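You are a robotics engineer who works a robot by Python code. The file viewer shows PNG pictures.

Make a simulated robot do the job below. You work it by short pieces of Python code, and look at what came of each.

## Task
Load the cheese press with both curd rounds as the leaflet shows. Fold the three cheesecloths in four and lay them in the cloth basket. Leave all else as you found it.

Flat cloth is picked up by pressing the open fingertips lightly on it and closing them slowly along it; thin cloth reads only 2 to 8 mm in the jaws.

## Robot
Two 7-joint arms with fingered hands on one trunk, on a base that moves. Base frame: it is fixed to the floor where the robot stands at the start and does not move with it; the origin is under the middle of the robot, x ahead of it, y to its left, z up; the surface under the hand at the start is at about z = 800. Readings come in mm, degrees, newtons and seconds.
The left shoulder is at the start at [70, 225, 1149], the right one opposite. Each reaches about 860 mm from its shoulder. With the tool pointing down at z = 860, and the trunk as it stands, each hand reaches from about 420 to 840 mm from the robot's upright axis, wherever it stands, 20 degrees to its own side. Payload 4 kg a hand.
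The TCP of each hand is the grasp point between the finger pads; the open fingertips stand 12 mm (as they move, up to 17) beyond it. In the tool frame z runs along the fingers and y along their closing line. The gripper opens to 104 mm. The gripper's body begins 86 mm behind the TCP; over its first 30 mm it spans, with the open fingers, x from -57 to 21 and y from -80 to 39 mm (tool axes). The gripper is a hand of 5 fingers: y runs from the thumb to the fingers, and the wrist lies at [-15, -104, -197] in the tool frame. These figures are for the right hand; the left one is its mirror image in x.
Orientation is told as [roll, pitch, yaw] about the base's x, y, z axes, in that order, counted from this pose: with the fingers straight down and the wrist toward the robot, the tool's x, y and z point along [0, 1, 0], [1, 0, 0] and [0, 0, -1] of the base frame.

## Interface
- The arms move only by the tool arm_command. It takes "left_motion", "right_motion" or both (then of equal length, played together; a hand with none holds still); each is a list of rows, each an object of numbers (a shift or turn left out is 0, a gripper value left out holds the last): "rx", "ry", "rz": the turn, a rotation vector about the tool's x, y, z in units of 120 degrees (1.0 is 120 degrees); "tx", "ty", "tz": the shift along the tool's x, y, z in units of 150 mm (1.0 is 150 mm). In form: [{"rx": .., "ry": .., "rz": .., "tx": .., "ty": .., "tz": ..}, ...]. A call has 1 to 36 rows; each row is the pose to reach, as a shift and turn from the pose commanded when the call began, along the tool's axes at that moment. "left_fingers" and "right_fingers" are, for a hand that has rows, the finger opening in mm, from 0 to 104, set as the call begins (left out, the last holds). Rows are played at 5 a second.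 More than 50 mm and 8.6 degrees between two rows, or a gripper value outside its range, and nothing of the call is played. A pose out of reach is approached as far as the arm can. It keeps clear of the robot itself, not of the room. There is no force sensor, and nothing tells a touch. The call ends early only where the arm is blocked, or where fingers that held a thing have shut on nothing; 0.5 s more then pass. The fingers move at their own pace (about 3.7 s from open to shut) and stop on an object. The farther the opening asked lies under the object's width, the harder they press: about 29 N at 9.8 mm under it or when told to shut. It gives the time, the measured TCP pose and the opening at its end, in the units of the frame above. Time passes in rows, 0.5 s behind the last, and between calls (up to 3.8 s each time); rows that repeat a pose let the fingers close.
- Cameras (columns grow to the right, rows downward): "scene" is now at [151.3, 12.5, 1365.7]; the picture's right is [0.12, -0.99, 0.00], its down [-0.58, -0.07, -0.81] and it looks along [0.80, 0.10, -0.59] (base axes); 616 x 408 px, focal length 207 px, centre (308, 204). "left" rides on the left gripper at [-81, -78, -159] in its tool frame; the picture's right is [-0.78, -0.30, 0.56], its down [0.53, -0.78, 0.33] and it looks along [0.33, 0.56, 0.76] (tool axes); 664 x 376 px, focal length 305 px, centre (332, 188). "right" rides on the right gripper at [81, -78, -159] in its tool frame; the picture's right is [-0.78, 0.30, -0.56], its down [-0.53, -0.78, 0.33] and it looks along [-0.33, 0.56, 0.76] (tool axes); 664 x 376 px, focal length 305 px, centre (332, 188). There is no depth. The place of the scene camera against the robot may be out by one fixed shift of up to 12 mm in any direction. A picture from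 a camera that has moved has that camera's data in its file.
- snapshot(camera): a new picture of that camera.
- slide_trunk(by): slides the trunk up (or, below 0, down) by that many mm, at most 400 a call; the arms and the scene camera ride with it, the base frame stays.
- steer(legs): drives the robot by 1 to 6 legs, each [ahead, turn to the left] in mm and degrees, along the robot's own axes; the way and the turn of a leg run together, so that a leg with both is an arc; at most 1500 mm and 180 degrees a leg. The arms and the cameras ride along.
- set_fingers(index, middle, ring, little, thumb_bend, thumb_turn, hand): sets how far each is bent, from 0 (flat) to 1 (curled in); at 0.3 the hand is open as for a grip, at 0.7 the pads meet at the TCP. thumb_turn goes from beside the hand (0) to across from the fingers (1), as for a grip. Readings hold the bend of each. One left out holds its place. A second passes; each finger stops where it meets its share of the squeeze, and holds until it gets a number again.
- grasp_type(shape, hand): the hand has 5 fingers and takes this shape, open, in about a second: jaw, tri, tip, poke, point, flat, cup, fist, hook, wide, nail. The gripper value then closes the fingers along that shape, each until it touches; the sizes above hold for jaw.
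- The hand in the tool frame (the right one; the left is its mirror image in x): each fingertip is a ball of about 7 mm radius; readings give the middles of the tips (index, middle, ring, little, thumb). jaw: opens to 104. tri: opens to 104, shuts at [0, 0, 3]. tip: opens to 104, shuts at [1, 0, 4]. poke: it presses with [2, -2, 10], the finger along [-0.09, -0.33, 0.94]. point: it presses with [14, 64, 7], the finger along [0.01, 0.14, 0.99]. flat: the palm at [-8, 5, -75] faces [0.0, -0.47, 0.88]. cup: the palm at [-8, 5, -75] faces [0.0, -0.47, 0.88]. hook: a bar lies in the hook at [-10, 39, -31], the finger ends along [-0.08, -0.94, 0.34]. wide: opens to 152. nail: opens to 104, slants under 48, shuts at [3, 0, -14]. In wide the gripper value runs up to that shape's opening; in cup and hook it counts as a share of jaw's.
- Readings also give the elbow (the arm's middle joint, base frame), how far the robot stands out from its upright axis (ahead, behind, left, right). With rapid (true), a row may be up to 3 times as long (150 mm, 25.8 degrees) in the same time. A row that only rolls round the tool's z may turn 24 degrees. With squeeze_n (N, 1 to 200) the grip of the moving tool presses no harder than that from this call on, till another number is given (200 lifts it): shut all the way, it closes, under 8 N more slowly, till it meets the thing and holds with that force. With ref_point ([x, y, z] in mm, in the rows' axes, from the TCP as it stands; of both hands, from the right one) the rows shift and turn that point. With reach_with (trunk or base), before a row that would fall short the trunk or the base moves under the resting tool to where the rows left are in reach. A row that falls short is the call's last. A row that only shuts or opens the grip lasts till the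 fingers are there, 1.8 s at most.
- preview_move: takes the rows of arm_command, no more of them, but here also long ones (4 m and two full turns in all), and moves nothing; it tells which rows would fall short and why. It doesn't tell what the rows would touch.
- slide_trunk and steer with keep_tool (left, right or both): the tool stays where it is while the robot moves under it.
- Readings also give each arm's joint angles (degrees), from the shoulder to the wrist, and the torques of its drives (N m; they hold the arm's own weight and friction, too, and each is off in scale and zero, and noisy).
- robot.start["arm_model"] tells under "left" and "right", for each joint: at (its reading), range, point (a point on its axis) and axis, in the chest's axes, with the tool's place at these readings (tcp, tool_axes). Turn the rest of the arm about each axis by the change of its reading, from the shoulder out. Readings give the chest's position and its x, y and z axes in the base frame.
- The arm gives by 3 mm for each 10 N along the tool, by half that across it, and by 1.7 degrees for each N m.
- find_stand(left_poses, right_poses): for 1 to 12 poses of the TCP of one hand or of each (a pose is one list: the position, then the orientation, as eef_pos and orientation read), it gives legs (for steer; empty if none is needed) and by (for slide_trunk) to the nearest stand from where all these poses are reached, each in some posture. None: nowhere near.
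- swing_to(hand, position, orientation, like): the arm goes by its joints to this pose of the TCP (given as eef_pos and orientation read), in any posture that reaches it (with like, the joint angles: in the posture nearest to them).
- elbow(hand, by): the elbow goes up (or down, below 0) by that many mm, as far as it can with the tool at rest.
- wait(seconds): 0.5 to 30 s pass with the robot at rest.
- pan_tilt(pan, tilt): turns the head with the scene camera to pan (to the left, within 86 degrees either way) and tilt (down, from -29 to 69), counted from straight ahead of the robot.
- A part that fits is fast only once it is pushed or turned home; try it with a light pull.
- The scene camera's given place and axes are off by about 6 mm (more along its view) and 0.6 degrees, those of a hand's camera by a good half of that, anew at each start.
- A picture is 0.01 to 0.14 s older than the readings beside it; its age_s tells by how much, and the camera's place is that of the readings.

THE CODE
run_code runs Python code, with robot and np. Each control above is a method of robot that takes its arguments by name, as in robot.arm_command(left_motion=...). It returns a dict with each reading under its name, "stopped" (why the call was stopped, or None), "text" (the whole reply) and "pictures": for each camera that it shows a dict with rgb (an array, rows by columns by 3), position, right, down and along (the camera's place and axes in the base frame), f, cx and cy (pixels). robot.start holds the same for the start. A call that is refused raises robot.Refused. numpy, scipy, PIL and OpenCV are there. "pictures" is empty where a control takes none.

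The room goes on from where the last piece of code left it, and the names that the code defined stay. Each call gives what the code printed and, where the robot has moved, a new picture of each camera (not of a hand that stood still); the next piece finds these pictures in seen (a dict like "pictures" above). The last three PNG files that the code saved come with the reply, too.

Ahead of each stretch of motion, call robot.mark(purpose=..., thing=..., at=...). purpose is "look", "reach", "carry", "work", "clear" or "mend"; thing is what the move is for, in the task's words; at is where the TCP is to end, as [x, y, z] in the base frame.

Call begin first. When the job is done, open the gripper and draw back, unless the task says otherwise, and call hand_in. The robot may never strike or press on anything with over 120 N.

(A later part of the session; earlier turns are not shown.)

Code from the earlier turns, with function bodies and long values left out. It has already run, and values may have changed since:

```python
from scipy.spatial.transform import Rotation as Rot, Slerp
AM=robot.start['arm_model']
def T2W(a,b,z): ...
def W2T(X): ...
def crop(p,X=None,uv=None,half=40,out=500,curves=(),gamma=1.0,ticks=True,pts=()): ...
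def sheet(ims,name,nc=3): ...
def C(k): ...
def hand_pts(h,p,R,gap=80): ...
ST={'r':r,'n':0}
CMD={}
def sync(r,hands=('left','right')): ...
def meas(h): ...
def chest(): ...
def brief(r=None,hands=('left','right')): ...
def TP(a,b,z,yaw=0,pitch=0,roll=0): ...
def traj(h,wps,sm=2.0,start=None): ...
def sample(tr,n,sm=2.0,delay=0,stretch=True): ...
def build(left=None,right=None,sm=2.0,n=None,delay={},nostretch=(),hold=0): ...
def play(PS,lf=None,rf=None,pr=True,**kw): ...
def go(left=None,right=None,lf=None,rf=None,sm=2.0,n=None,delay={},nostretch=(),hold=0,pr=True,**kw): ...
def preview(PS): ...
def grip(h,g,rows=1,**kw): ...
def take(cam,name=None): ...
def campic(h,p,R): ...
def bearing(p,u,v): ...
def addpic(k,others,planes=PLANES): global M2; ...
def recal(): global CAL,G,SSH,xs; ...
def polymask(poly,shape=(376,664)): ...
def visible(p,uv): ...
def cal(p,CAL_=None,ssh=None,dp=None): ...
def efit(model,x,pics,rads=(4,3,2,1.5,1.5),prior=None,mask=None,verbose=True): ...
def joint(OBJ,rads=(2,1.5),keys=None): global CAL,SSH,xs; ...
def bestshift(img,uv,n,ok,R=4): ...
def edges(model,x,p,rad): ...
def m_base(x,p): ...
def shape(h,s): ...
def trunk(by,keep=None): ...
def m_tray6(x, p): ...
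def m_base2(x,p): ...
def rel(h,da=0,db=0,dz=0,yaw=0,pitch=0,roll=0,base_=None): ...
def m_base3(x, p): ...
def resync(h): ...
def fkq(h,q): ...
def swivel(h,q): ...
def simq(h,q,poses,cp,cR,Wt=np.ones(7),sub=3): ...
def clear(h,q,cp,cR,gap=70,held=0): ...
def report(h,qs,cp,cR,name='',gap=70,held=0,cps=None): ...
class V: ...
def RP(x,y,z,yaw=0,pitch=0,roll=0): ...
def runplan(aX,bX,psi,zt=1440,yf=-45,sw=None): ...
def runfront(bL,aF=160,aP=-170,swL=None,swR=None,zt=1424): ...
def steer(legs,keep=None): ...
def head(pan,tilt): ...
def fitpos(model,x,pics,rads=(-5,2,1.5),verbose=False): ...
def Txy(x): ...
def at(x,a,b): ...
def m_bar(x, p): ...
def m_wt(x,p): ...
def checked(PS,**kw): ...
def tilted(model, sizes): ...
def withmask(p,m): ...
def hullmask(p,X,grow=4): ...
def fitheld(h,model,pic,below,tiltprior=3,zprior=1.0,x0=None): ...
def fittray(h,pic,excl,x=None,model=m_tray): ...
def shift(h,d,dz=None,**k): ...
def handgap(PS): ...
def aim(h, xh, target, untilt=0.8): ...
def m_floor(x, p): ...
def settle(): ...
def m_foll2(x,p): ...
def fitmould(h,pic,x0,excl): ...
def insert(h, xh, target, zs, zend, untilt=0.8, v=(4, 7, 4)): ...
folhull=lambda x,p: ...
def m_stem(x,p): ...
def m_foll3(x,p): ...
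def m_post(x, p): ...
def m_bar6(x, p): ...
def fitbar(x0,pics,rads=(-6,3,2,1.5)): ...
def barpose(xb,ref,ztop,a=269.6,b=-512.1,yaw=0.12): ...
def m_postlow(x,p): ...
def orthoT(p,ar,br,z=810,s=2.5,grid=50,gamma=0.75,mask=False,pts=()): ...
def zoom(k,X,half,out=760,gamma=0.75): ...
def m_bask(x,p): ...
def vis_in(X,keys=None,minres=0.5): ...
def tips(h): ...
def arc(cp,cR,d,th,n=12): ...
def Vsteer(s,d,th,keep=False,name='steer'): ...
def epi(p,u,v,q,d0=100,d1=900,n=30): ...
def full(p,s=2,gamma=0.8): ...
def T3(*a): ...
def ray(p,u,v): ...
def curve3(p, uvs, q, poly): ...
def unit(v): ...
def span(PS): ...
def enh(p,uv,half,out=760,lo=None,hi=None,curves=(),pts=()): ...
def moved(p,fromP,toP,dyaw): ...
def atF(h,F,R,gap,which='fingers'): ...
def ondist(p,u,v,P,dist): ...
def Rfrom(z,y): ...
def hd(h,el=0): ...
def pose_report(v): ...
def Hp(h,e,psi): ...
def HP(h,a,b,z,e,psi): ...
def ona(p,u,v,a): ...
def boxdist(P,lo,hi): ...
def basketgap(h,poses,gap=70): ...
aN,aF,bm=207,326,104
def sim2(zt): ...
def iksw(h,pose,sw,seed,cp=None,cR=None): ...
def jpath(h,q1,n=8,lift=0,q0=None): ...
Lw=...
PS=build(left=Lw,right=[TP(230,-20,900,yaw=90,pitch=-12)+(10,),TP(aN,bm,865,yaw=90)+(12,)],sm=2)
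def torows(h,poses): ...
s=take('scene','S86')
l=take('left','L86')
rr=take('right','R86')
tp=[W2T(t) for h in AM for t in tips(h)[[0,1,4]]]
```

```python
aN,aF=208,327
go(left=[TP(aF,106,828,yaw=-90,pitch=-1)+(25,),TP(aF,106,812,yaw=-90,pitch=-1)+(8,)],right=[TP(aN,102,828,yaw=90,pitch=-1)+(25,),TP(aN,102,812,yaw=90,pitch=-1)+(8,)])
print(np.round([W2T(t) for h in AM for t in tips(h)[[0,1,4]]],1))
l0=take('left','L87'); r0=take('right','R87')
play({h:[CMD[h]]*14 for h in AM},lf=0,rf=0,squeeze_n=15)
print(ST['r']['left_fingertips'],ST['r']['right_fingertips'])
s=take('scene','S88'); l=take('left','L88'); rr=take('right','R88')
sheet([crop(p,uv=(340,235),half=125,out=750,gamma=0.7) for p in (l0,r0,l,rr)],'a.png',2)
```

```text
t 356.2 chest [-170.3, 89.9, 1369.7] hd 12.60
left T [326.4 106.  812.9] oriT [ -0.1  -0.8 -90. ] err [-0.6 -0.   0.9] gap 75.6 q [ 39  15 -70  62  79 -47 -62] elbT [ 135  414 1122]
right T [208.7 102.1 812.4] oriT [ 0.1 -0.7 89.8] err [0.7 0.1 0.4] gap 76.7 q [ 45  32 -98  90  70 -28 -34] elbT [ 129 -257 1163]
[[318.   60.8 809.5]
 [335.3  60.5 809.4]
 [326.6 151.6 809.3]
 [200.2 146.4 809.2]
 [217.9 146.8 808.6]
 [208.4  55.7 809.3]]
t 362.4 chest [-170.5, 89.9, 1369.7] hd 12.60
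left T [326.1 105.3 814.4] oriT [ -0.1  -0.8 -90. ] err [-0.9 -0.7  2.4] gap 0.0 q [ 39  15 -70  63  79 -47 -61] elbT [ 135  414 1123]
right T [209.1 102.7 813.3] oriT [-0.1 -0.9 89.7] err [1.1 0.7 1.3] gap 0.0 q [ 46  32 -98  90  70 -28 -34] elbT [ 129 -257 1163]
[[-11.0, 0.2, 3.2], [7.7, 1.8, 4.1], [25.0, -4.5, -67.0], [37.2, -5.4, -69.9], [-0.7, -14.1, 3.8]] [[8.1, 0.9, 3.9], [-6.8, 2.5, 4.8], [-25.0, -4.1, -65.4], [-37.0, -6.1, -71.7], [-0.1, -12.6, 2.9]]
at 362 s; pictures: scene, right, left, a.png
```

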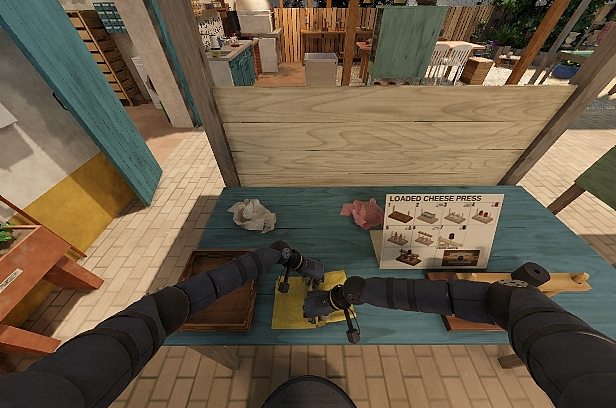

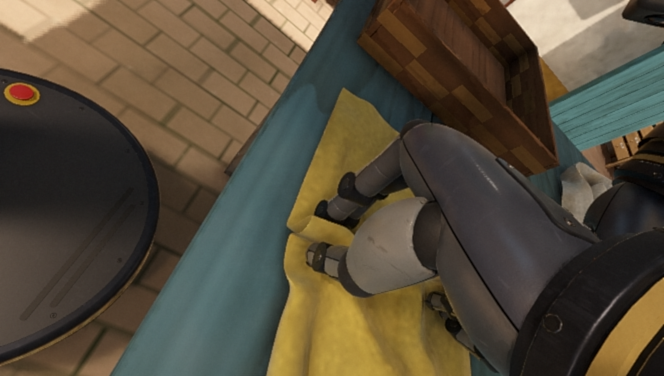

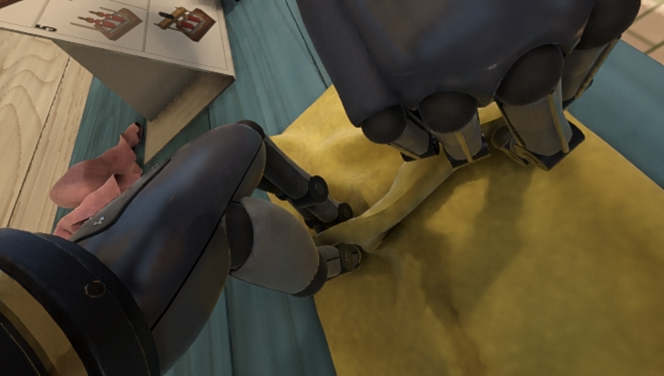

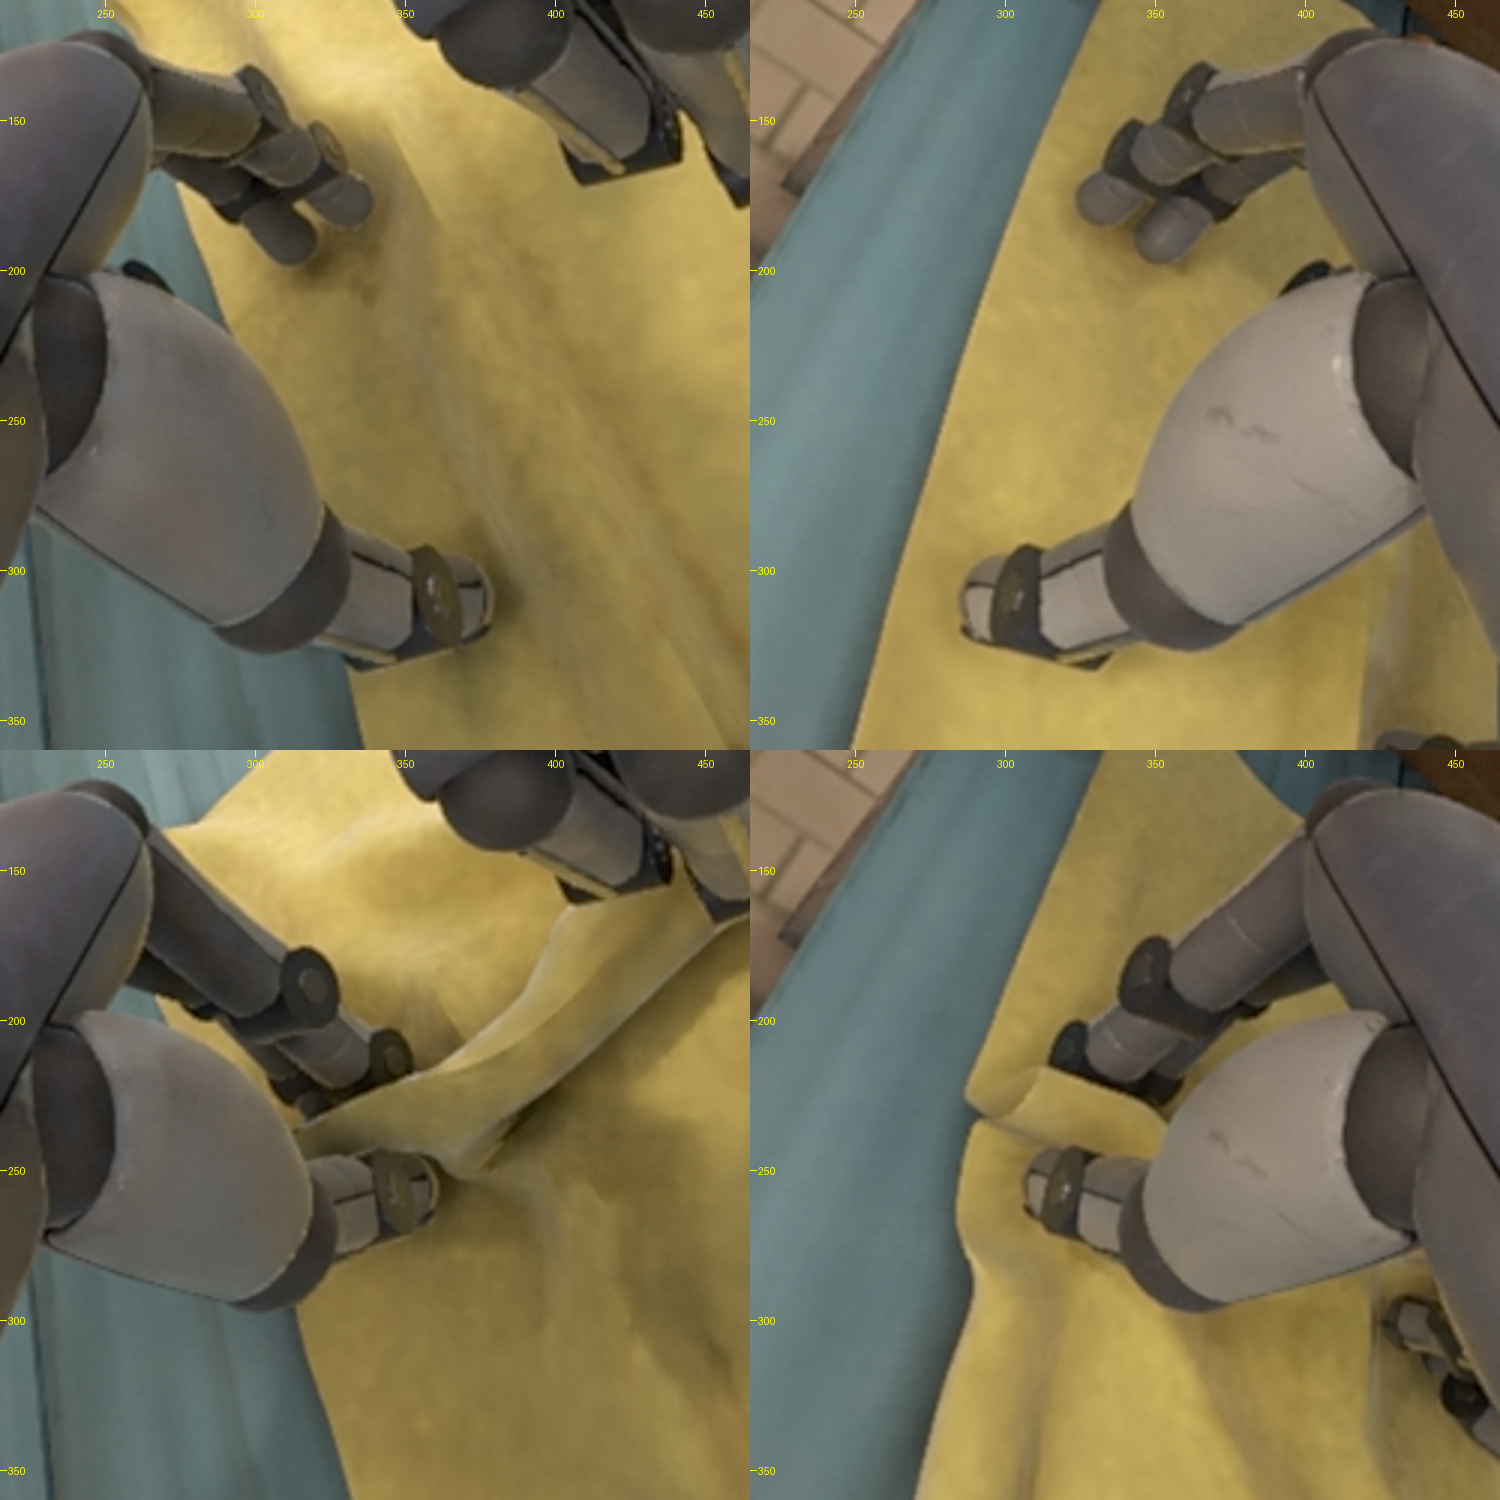

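```python
robot.mark(purpose='work',thing='yellow cheesecloth, second fold',at=list(map(float,T2W(aF+15,125,1025))))
PS=build(left=[rel('left',dz=20)+(10,),TP(aF+15,122,1025,yaw=-90,pitch=0)+(28,)],right=[rel('right',dz=20)+(10,),TP(aN+15,118,1025,yaw=90,pitch=-10)+(28,)])
print(handgap(PS)); checked(PS)
print(ST['r']['left_fingertips'],ST['r']['right_fingertips'])
s=take('scene','S89'); l=take('left','L89'); rr=take('right','R89')
sheet([full(l,1.15),full(rr,1.15)],'a.png',2); crop(s,X=T2W(280,120,950),half=60,out=800,gamma=0.75).save('b.png')
```

```text
34.00933627645243
left(11)     arm leaf 353 post 515 | hand leaf 210 post 395 wall 553 | marg 37 J2 | L 473-567 | sw 58..62 end 62 [ 54  26 -66  92  79 -66 -36]
right(11)    arm leaf 247 post 178 | hand leaf 246 post 295 wall 672 | marg 26 J4 | L 366-477 | sw 81..83 end 81 [ 60  43 -88 118  79 -39 -23]
t 365.0 chest [-169.6, 89.9, 1371.0] hd 12.60
left T [ 341.1  121.8 1025.2] oriT [  0.1  -0.3 -90. ] err [-0.9 -0.2  0.2] gap 0.0 q [ 54  26 -66  92  79 -65 -36] elbT [ 175  479 1197]
right T [ 223.2  117.8 1024.5] oriT [ 0.  -9.9 89.8] err [ 0.2 -0.2 -0.5] gap 0.0 q [ 60  43 -88 118  78 -39 -23] elbT [ 143 -311 1243]
[[-11.0, 0.2, 3.2], [7.7, 1.8, 4.1], [25.0, -4.5, -67.0], [37.2, -5.4, -69.9], [0.2, -14.3, 4.0]] [[8.1, 0.9, 3.9], [-6.8, 2.5, 4.8], [-25.0, -4.1, -65.4], [-37.0, -6.1, -71.7], [-0.1, -12.6, 2.9]]
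at 365 s; pictures: scene, right, left, a.png, b.png
```

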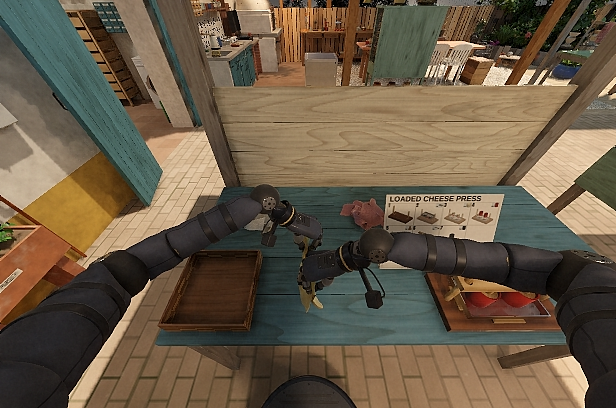

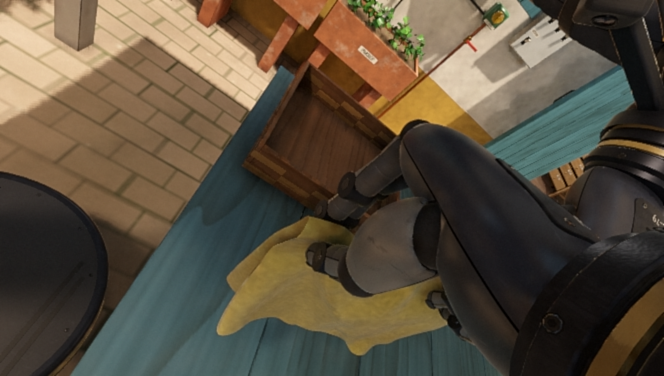

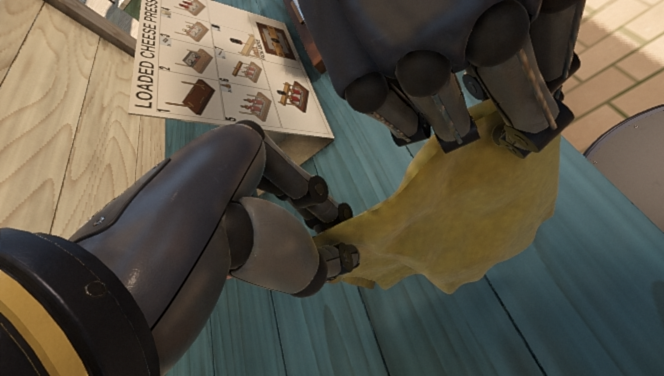

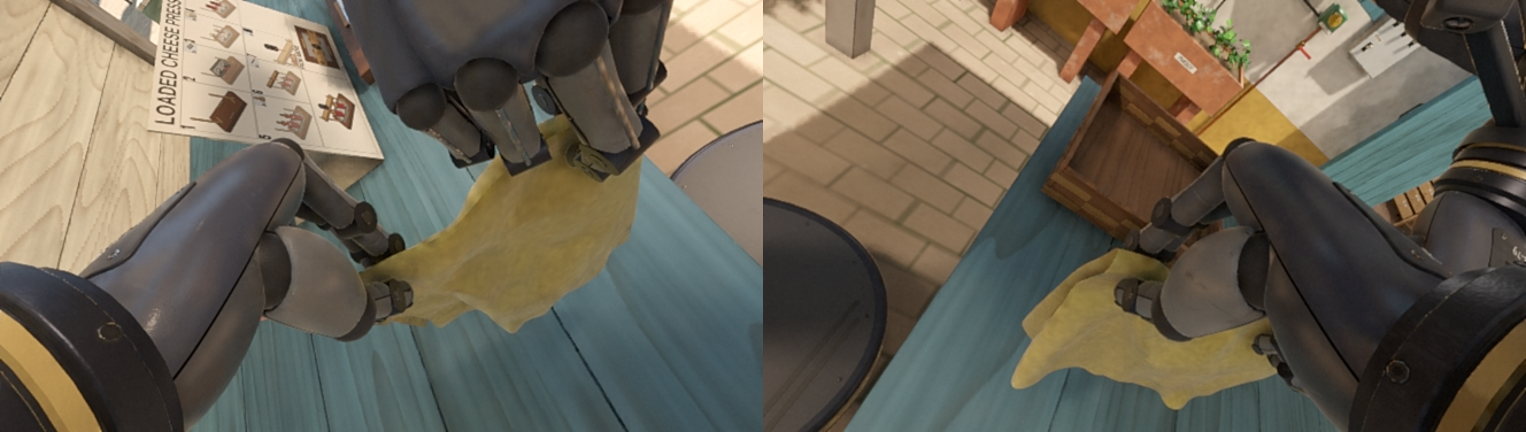

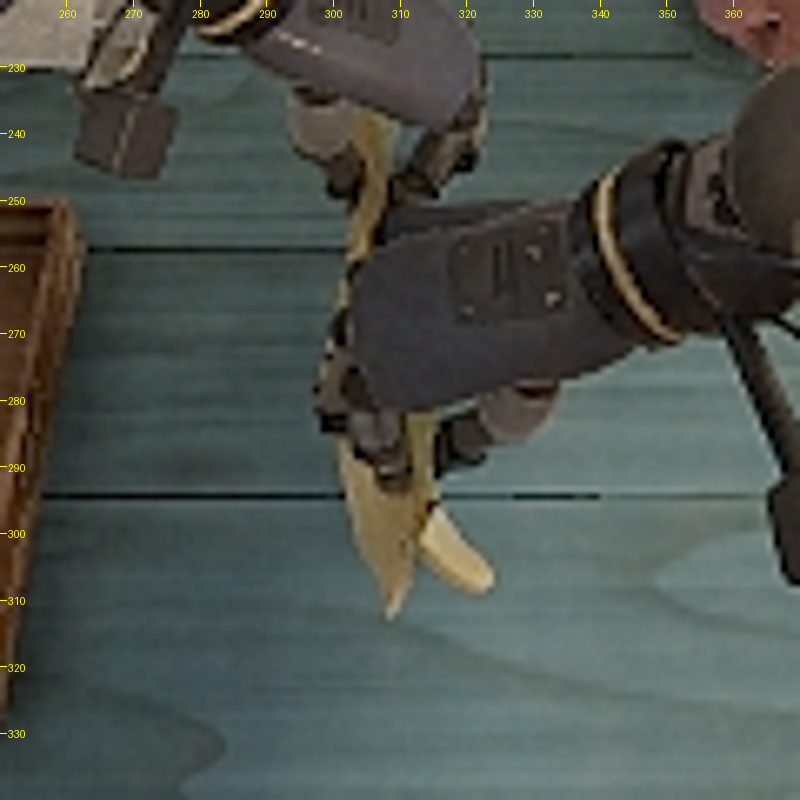

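```python
s=take('scene','S89'); l=take('left','L89'); rr=take('right','R89')
sheet([crop(s,uv=(312,300),half=25,out=700,gamma=0.75),crop(rr,uv=(300,290),half=95,out=700,gamma=0.7)],'a.png',2)
for a,b in [((308.5,312.5),(228,280)),((323.5,308),(219,334))]: print(T3((s,*a),(rr,*b)))
vl=V('left').steer(110,25); vr=V('right').steer(110,25)
vl.trunk(1310); vr.trunk(1310)
for (b,z,pl,pr_) in [(338,950,-5,-10),(385,935,-10,-5),(500,826,-18,12)]:
    vl.go([TP(367,b,z,yaw=-90,pitch=pl)],'L'); vr.go([TP(248,b,z,yaw=90,pitch=pr_)],'R')
pose_report(vl); pose_report(vr)
print(basketgap('right',[TP(248,500,826,yaw=90,pitch=12)],40),basketgap('left',[TP(367,500,826,yaw=-90,pitch=-18)],40),handgap({'left':[TP(367,500,826,yaw=-90,pitch=-18)],'right':[TP(248,500,826,yaw=90,pitch=12)]}))
```

```text
(array([211.1 , 123.91, 879.32]), np.float64(1.1))
(array([221.65,  77.36, 886.62]), np.float64(1.2))
steer        arm leaf 411 post 573 | hand leaf 261 post 418 wall 482 | marg 49 J2 | L 472-472 | sw 62 [ 54  26 -66  92  79 -65 -36] axis [-39. 148.] tcp [ 404.  351. 1025.]
steer        arm leaf 174 post 202 | hand leaf 305 post 339 wall 540 | marg 26 J4 | L 366-366 | sw 81 [ 60  43 -88 118  78 -39 -23] axis [-39. 148.] tcp [ 298.  298. 1025.]
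trunk        arm leaf 596 post 773 | hand leaf 459 post 654 wall 482 | marg 49 J2 | L 472-472 | sw 62..62 end 62 [ 54  26 -66  92  79 -65 -36]
trunk        arm leaf 131 post 260 | hand leaf 342 post 493 wall 540 | marg 26 J4 | L 366-366 | sw 81..81 end 81 [ 60  43 -88 118  78 -39 -23]
L (6)        arm leaf 596 post 774 | hand leaf 448 post 633 wall 485 | marg 41 J6 | L 473-489 | sw 61..62 end 61 [ 52  25 -66  88  93 -74 -65]
R (6)        arm leaf 125 post 230 | hand leaf 345 post 496 wall 548 | marg 17 J4 | L 325-362 | sw 60..80 end 60 [ 42  33 -80 126  28 -55  26]
L (4)        arm leaf 604 post 784 | hand leaf 455 post 640 wall 528 | marg 38 J6 | L 492-513 | sw 61..62 end 62 [ 50  28 -62  81 100 -76 -77]
R (4)        arm leaf 133 post 237 | hand leaf 412 post 522 wall 646 | marg 19 J4 | L 332-374 | sw 58..60 end 58 [ 45  22 -82 116  31 -60  26]
L (6)        arm leaf 661 post 805 | hand leaf 504 post 692 wall 528 | marg 26 J6 | L 519-624 | sw 62..63 end 63 [  50   20  -58   34  108  -88 -117]
R (6)        arm leaf 165 post 296 | hand leaf 464 post 584 wall 646 | marg 14 J2 | L 386-556 | sw 57..58 end 57 [ 48  -8 -86  67  42 -58  13]
      elbow [ 114.  573. 1113.] wrist [382. 660. 981.]
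      elbow [ 309.  136. 1094.] wrist [ 263.  439. 1041.]
22.6 17.6 34.824235484848714
at 366 s; pictures: a.png
```

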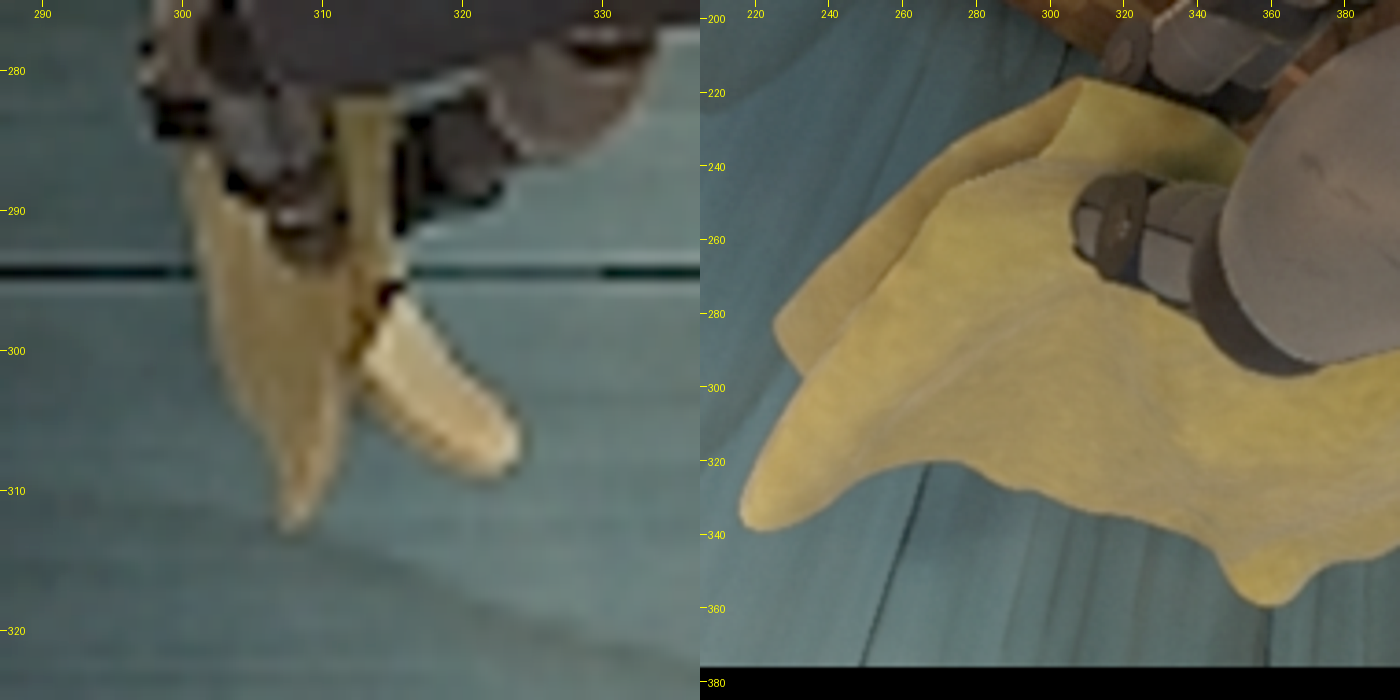

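```python
robot.mark(purpose='carry',thing='folded yellow cheesecloth',at=list(map(float,T2W(367,500,826))))
trunk(-75,keep='both')
steer([[110,25]]); settle()
PS=build(left=[TP(367,345,1000,yaw=-90,pitch=-3)+(20,6)],right=[TP(248,341,1000,yaw=90,pitch=-10)+(20,6)])
print(span(PS),handgap(PS)); checked(PS)
head(10,58)
s=take('scene','S90'); l=take('left','L90'); rr=take('right','R90')
sheet([full(l,1.15),full(rr,1.15)],'a.png',2)
```

```text
t 368.2 chest [-169.5, 90.0, 1296.0] hd 12.60
left T [ 341.8  121.9 1026.1] oriT [  0.1  -0.3 -90. ] err [0. 0. 0.] gap 0.0 q [ 61  27 -64  97  83 -71 -30] elbT [ 193  483 1157]
right T [ 223.3  117.6 1025.2] oriT [ 0.  -9.9 89.8] err [0. 0. 0.] gap 0.0 q [ 68  45 -84 124  84 -45 -17] elbT [ 153 -319 1204]
t 370.4 chest [-71.5, 136.2, 1296.0] hd 37.10
left T [ 404.8  347.8 1024.7] oriT [  0.    0.1 -65.4] err [0. 0. 0.] gap 0.0 q [ 61  27 -64  97  83 -71 -30] elbT [ 120  614 1157]
right T [ 299.3  294.9 1024.5] oriT [  0.   -9.8 114.4] err [0. 0. 0.] gap 0.0 q [ 68  45 -84 124  84 -45 -17] elbT [ 416 -131 1203]
axis T [ -39.7  148.6 1296. ] hdT 24.35 [-70.9, 136.0, 37.2]
left settled by [-0.7 -0.8  0.4]; right settled by [-0.9 -1.5  0.5]; 
[118. 117. 116. 116. 117. 118. 119.] 31.291137606538584
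left(7)      arm leaf 603 post 784 | hand leaf 459 post 640 wall 484 | marg 36 J6 | L 454-468 | sw 62..63 end 62 [ 58  27 -64  93  95 -79 -57]
right(7)     arm leaf 123 post 269 | hand leaf 358 post 508 wall 547 | marg 12 J4 | L 298-333 | sw 67..80 end 67 [ 54  32 -82 132  35 -60  34]
t 372.7 chest [-71.9, 135.0, 1296.1] hd 37.12
left T [ 367.1  345.4 1000.1] oriT [  0.  -3. -90.] err [0.1 0.4 0.1] gap 0.0 q [ 58  27 -63  93  95 -79 -58] elbT [ 114  609 1142]
right T [ 248.4  341.7 1000.1] oriT [  0.3 -10.3  90. ] err [0.4 0.7 0.1] gap 0.0 q [ 54  32 -82 131  35 -59  34] elbT [ 398  -73 1129]
at 374 s; pictures: scene, right, left, a.png
```

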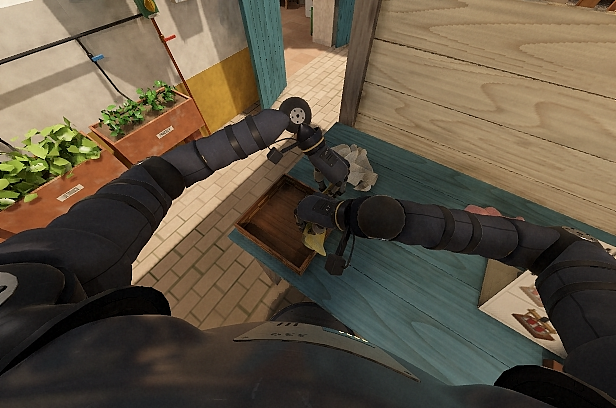

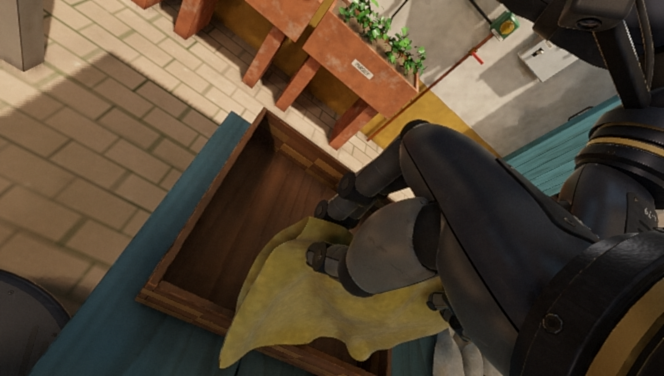

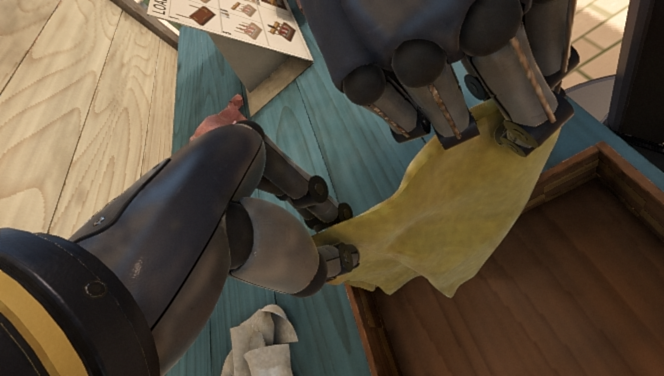

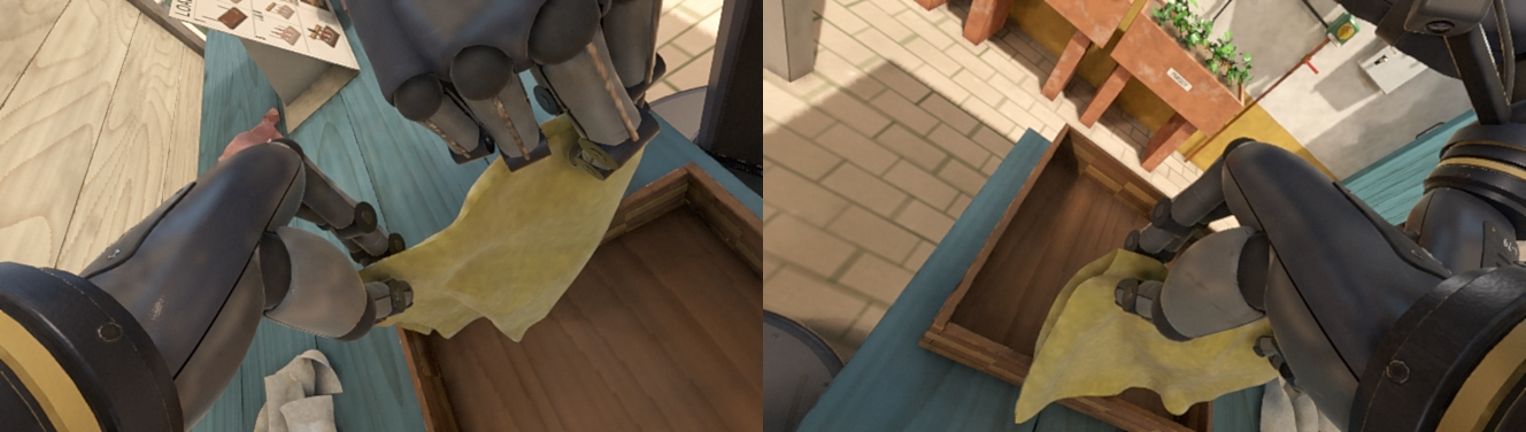

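```python
pth=[(346,958,-5,-10,16),(398,937,-9,-4,16),(500,827,-18,12,20)]
PS=build(left=[TP(367,b+2,z,yaw=-90,pitch=pl)+(v,) for b,z,pl,pr_,v in pth],right=[TP(248,b-2,z,yaw=90,pitch=pr_)+(v,) for b,z,pl,pr_,v in pth],sm=1.5)
print(handgap(PS),basketgap('left',PS['left'],40),basketgap('right',PS['right'],40)); checked(PS)
s=take('scene','S91'); l=take('left','L91'); rr=take('right','R91')
sheet([full(l,1.15,0.7),full(rr,1.15,0.7)],'a.png',2)
```

```text
34.00185205343439 15.6 24.7
left(16)     arm leaf 605 post 787 | hand leaf 459 post 640 wall 527 | marg 26 J6 | L 471-617 | sw 62..63 end 63 [  49   23  -57   39  109  -88 -114]
right(16)    arm leaf 126 post 258 | hand leaf 415 post 523 wall 646 | marg 12 J4 | L 302-550 | sw 64..67 end 64 [ 53  -8 -91  69  47 -57  17]
t 379.3 chest [-72.2, 135.0, 1295.7] hd 37.12
left T [366.5 501.6 827.3] oriT [  0.1 -17.9 -90.2] err [-0.5 -0.4  0.3] gap 0.0 q [  49   23  -57   39  108  -88 -114] elbT [ 105  582 1100]
right T [247.6 499.1 827.7] oriT [-0.  12.1 90.2] err [-0.4  1.1  0.7] gap 0.0 q [ 53  -8 -92  69  47 -57  17] elbT [ 324  140 1102]
at 380 s; pictures: scene, right, left, a.png
```

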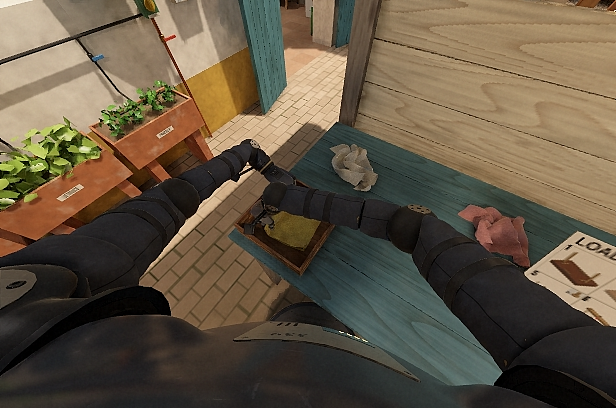

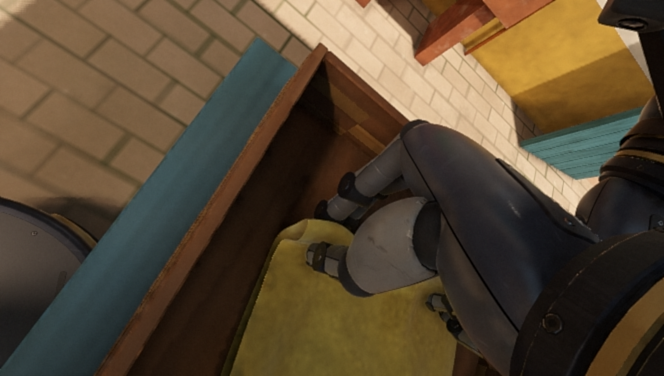

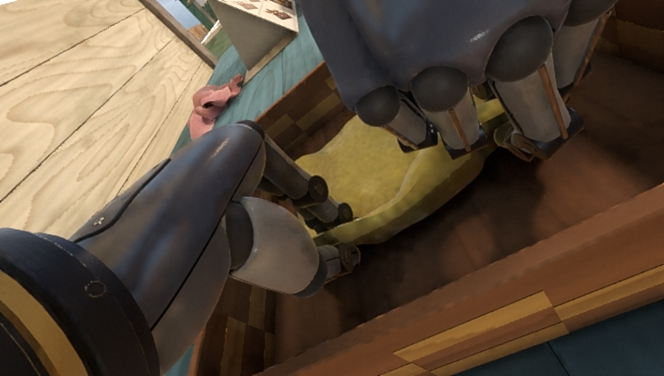

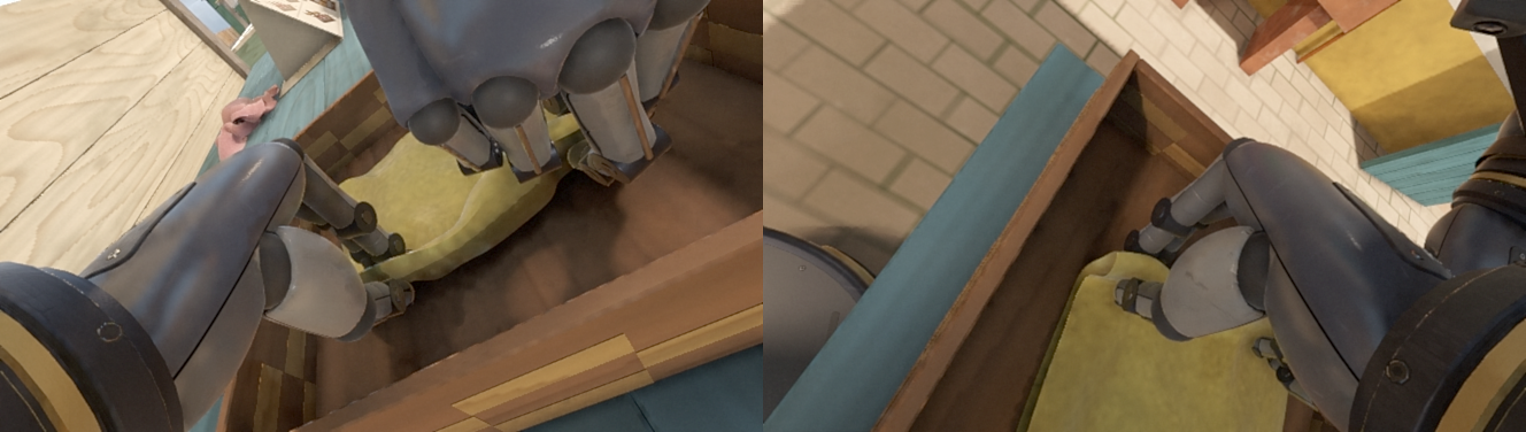

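```python
robot.mark(purpose='clear',thing='folded yellow cheesecloth',at=list(map(float,T2W(367,490,930))))
PS=build(left=[rel('left',db=7,dz=6)+(3,),rel('left',db=9,dz=45)+(12,),rel('left',db=-10,dz=110,pitch=0)+(25,)],right=[rel('right',db=9,dz=3)+(3,),rel('right',db=14,dz=45)+(12,),rel('right',db=-10,dz=110)+(25,)],sm=1.5,delay={'left':4,'right':4})
print(handgap(PS),basketgap('left',PS['left'],36),basketgap('right',PS['right'],36)); checked(PS,lf=36,rf=36)
s=take('scene','S92'); l=take('left','L92'); rr=take('right','R92')
sheet([orthoT(p,(150,480),(290,610),z=814,s=2.2,grid=50,gamma=0.6) for p in (l,rr,s)],'a.png',2)
```

```text
34.35779376063175 12.8 19.2
left(15)     arm leaf 769 post 799 | hand leaf 605 post 791 wall 528 | marg 25 J6 | L 564-617 | sw 62..63 end 62 [ 51  32 -54  64 111 -89 -94]
right(15)    arm leaf 296 post 391 | hand leaf 591 post 735 wall 647 | marg 13 J2 | L 499-555 | sw 64..66 end 66 [ 62  -4 -86  85  52 -70  23]
t 384.1 chest [-72.2, 135.4, 1296.6] hd 37.12
left T [366.9 492.8 936.7] oriT [  0.1 -17.8 -90.1] err [-0.1  0.8 -0.3] gap 36.2 q [ 52  32 -55  64 111 -89 -95] elbT [  74  626 1127]
right T [247.8 489.1 937.5] oriT [ 0.  12.  90.1] err [-0.2  1.1  0.5] gap 37.3 q [ 62  -4 -86  85  52 -70  23] elbT [ 361  134 1146]
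at 384 s; pictures: scene, right, left, a.png
```

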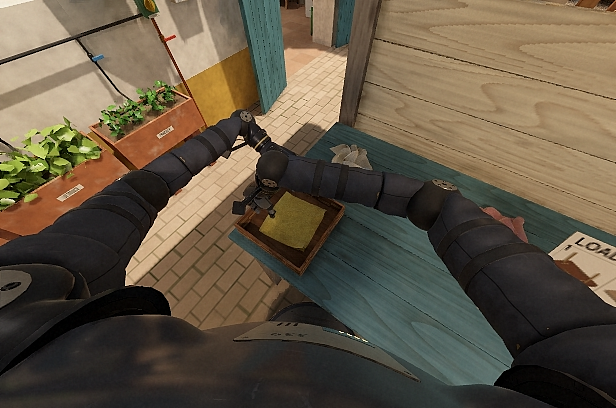

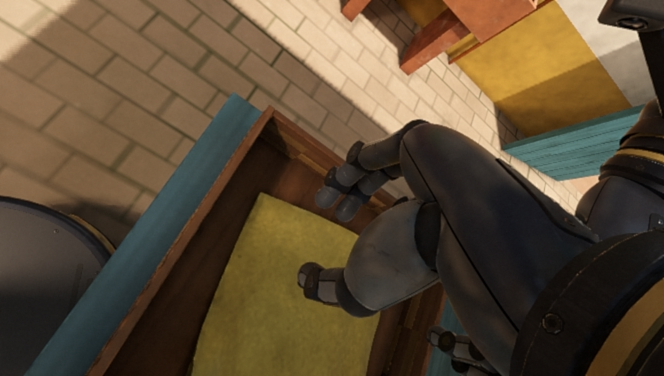

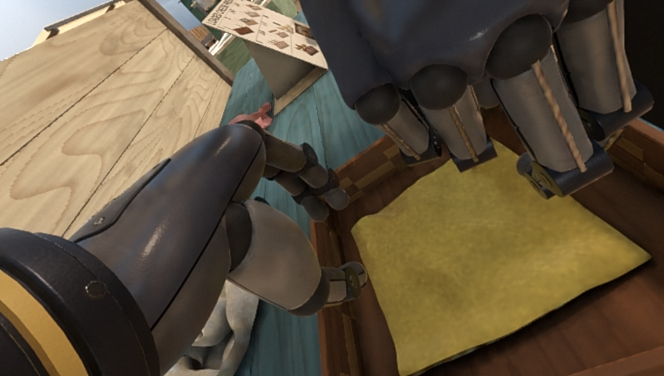

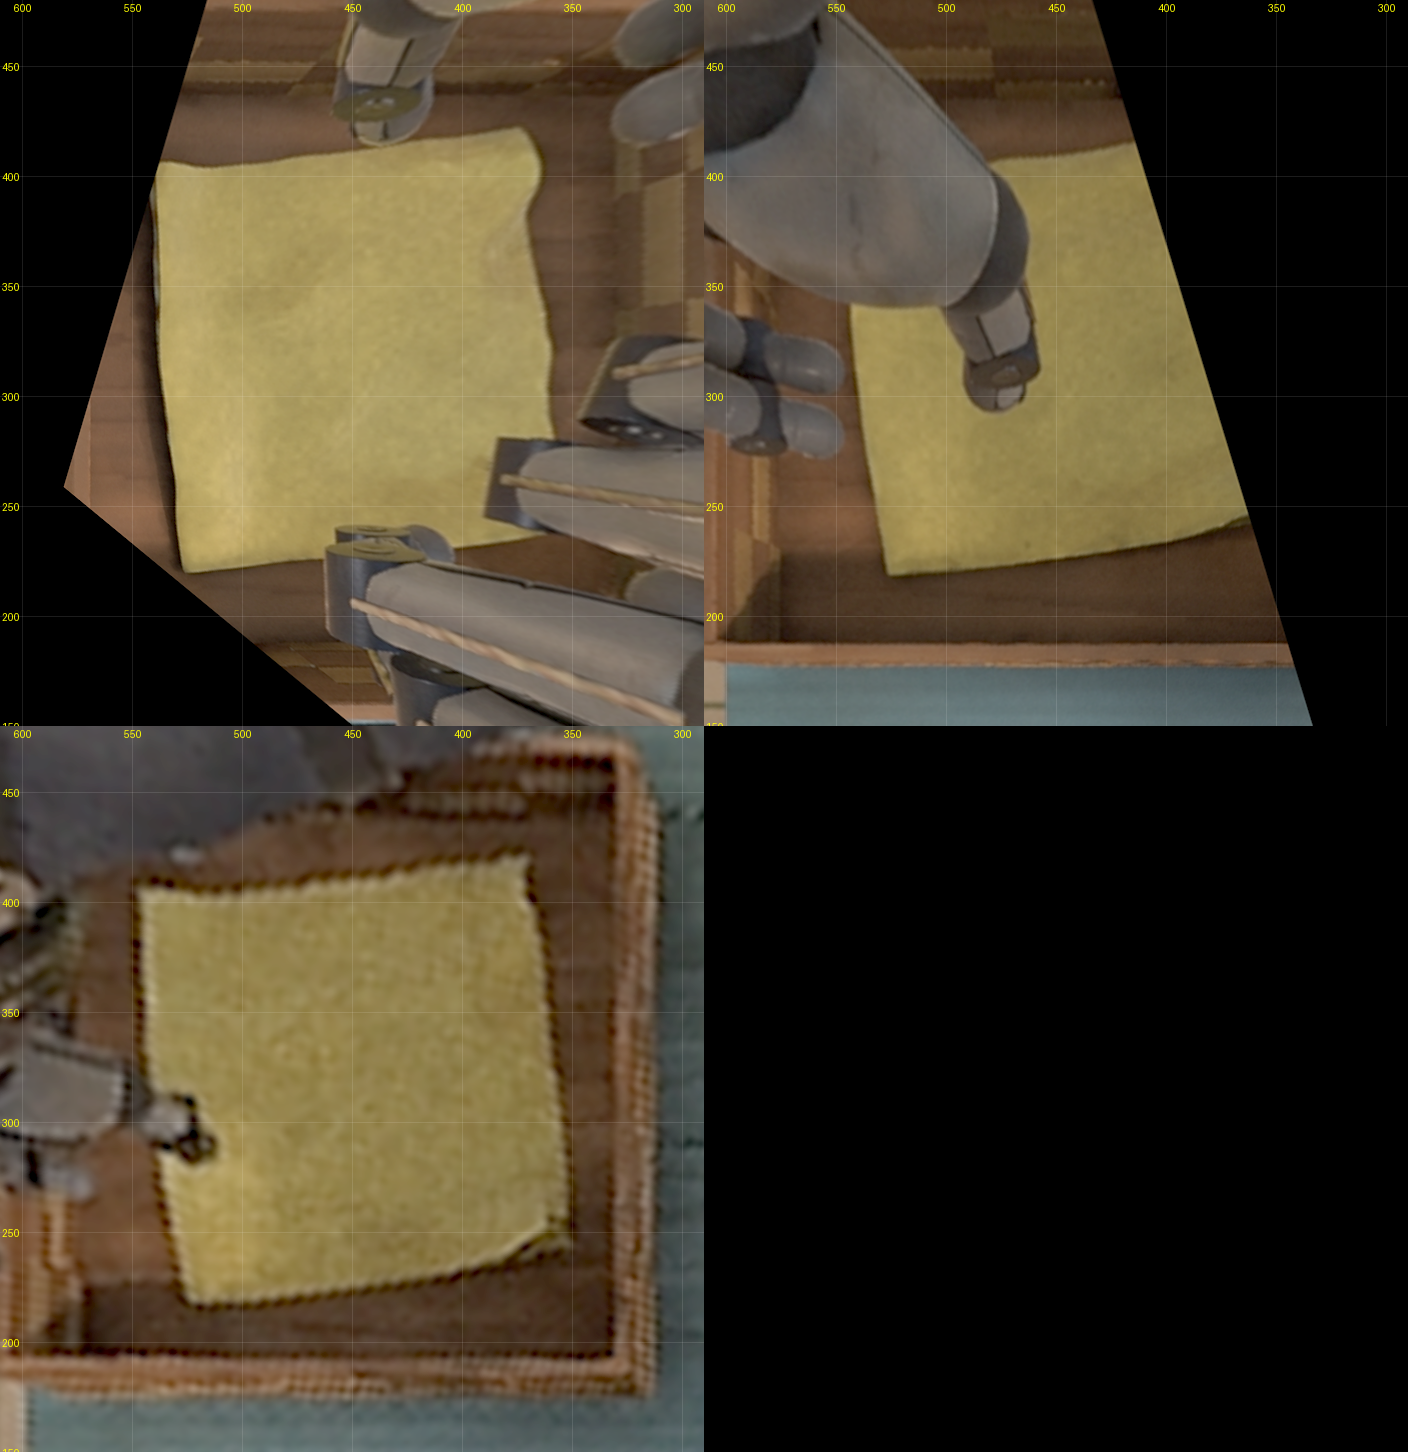

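```python
ks=['L81','R71','S92','S85','L71','L59']
sheet([orthoT(C(k),(560,800),(260,560),z=808,s=2.5,grid=50,gamma=0.65) for k in ks[:4]],'a.png',2)
sheet([crop(C('L81'),X=T2W(680,400,815),half=80,out=760,gamma=0.65),crop(C('R71'),X=T2W(680,400,815),half=75,out=760,gamma=0.65),crop(C('L71'),uv=(70,170),half=80,out=760,gamma=0.65),crop(C('L59'),uv=(300,310),half=110,out=760,gamma=0.65)],'b.png',2)
print([(k,np.round(W2T(np.array(C(k)['position']))).tolist()) for k in ks])
```

```text
[('L81', [358.0, 324.0, 1342.0]), ('R71', [258.0, 107.0, 1378.0]), ('S92', [69.0, 209.0, 1473.0]), ('S85', [-4.0, 122.0, 1567.0]), ('L71', [369.0, 385.0, 1154.0]), ('L59', [638.0, 168.0, 1061.0])]
at 384 s; pictures: a.png, b.png
```

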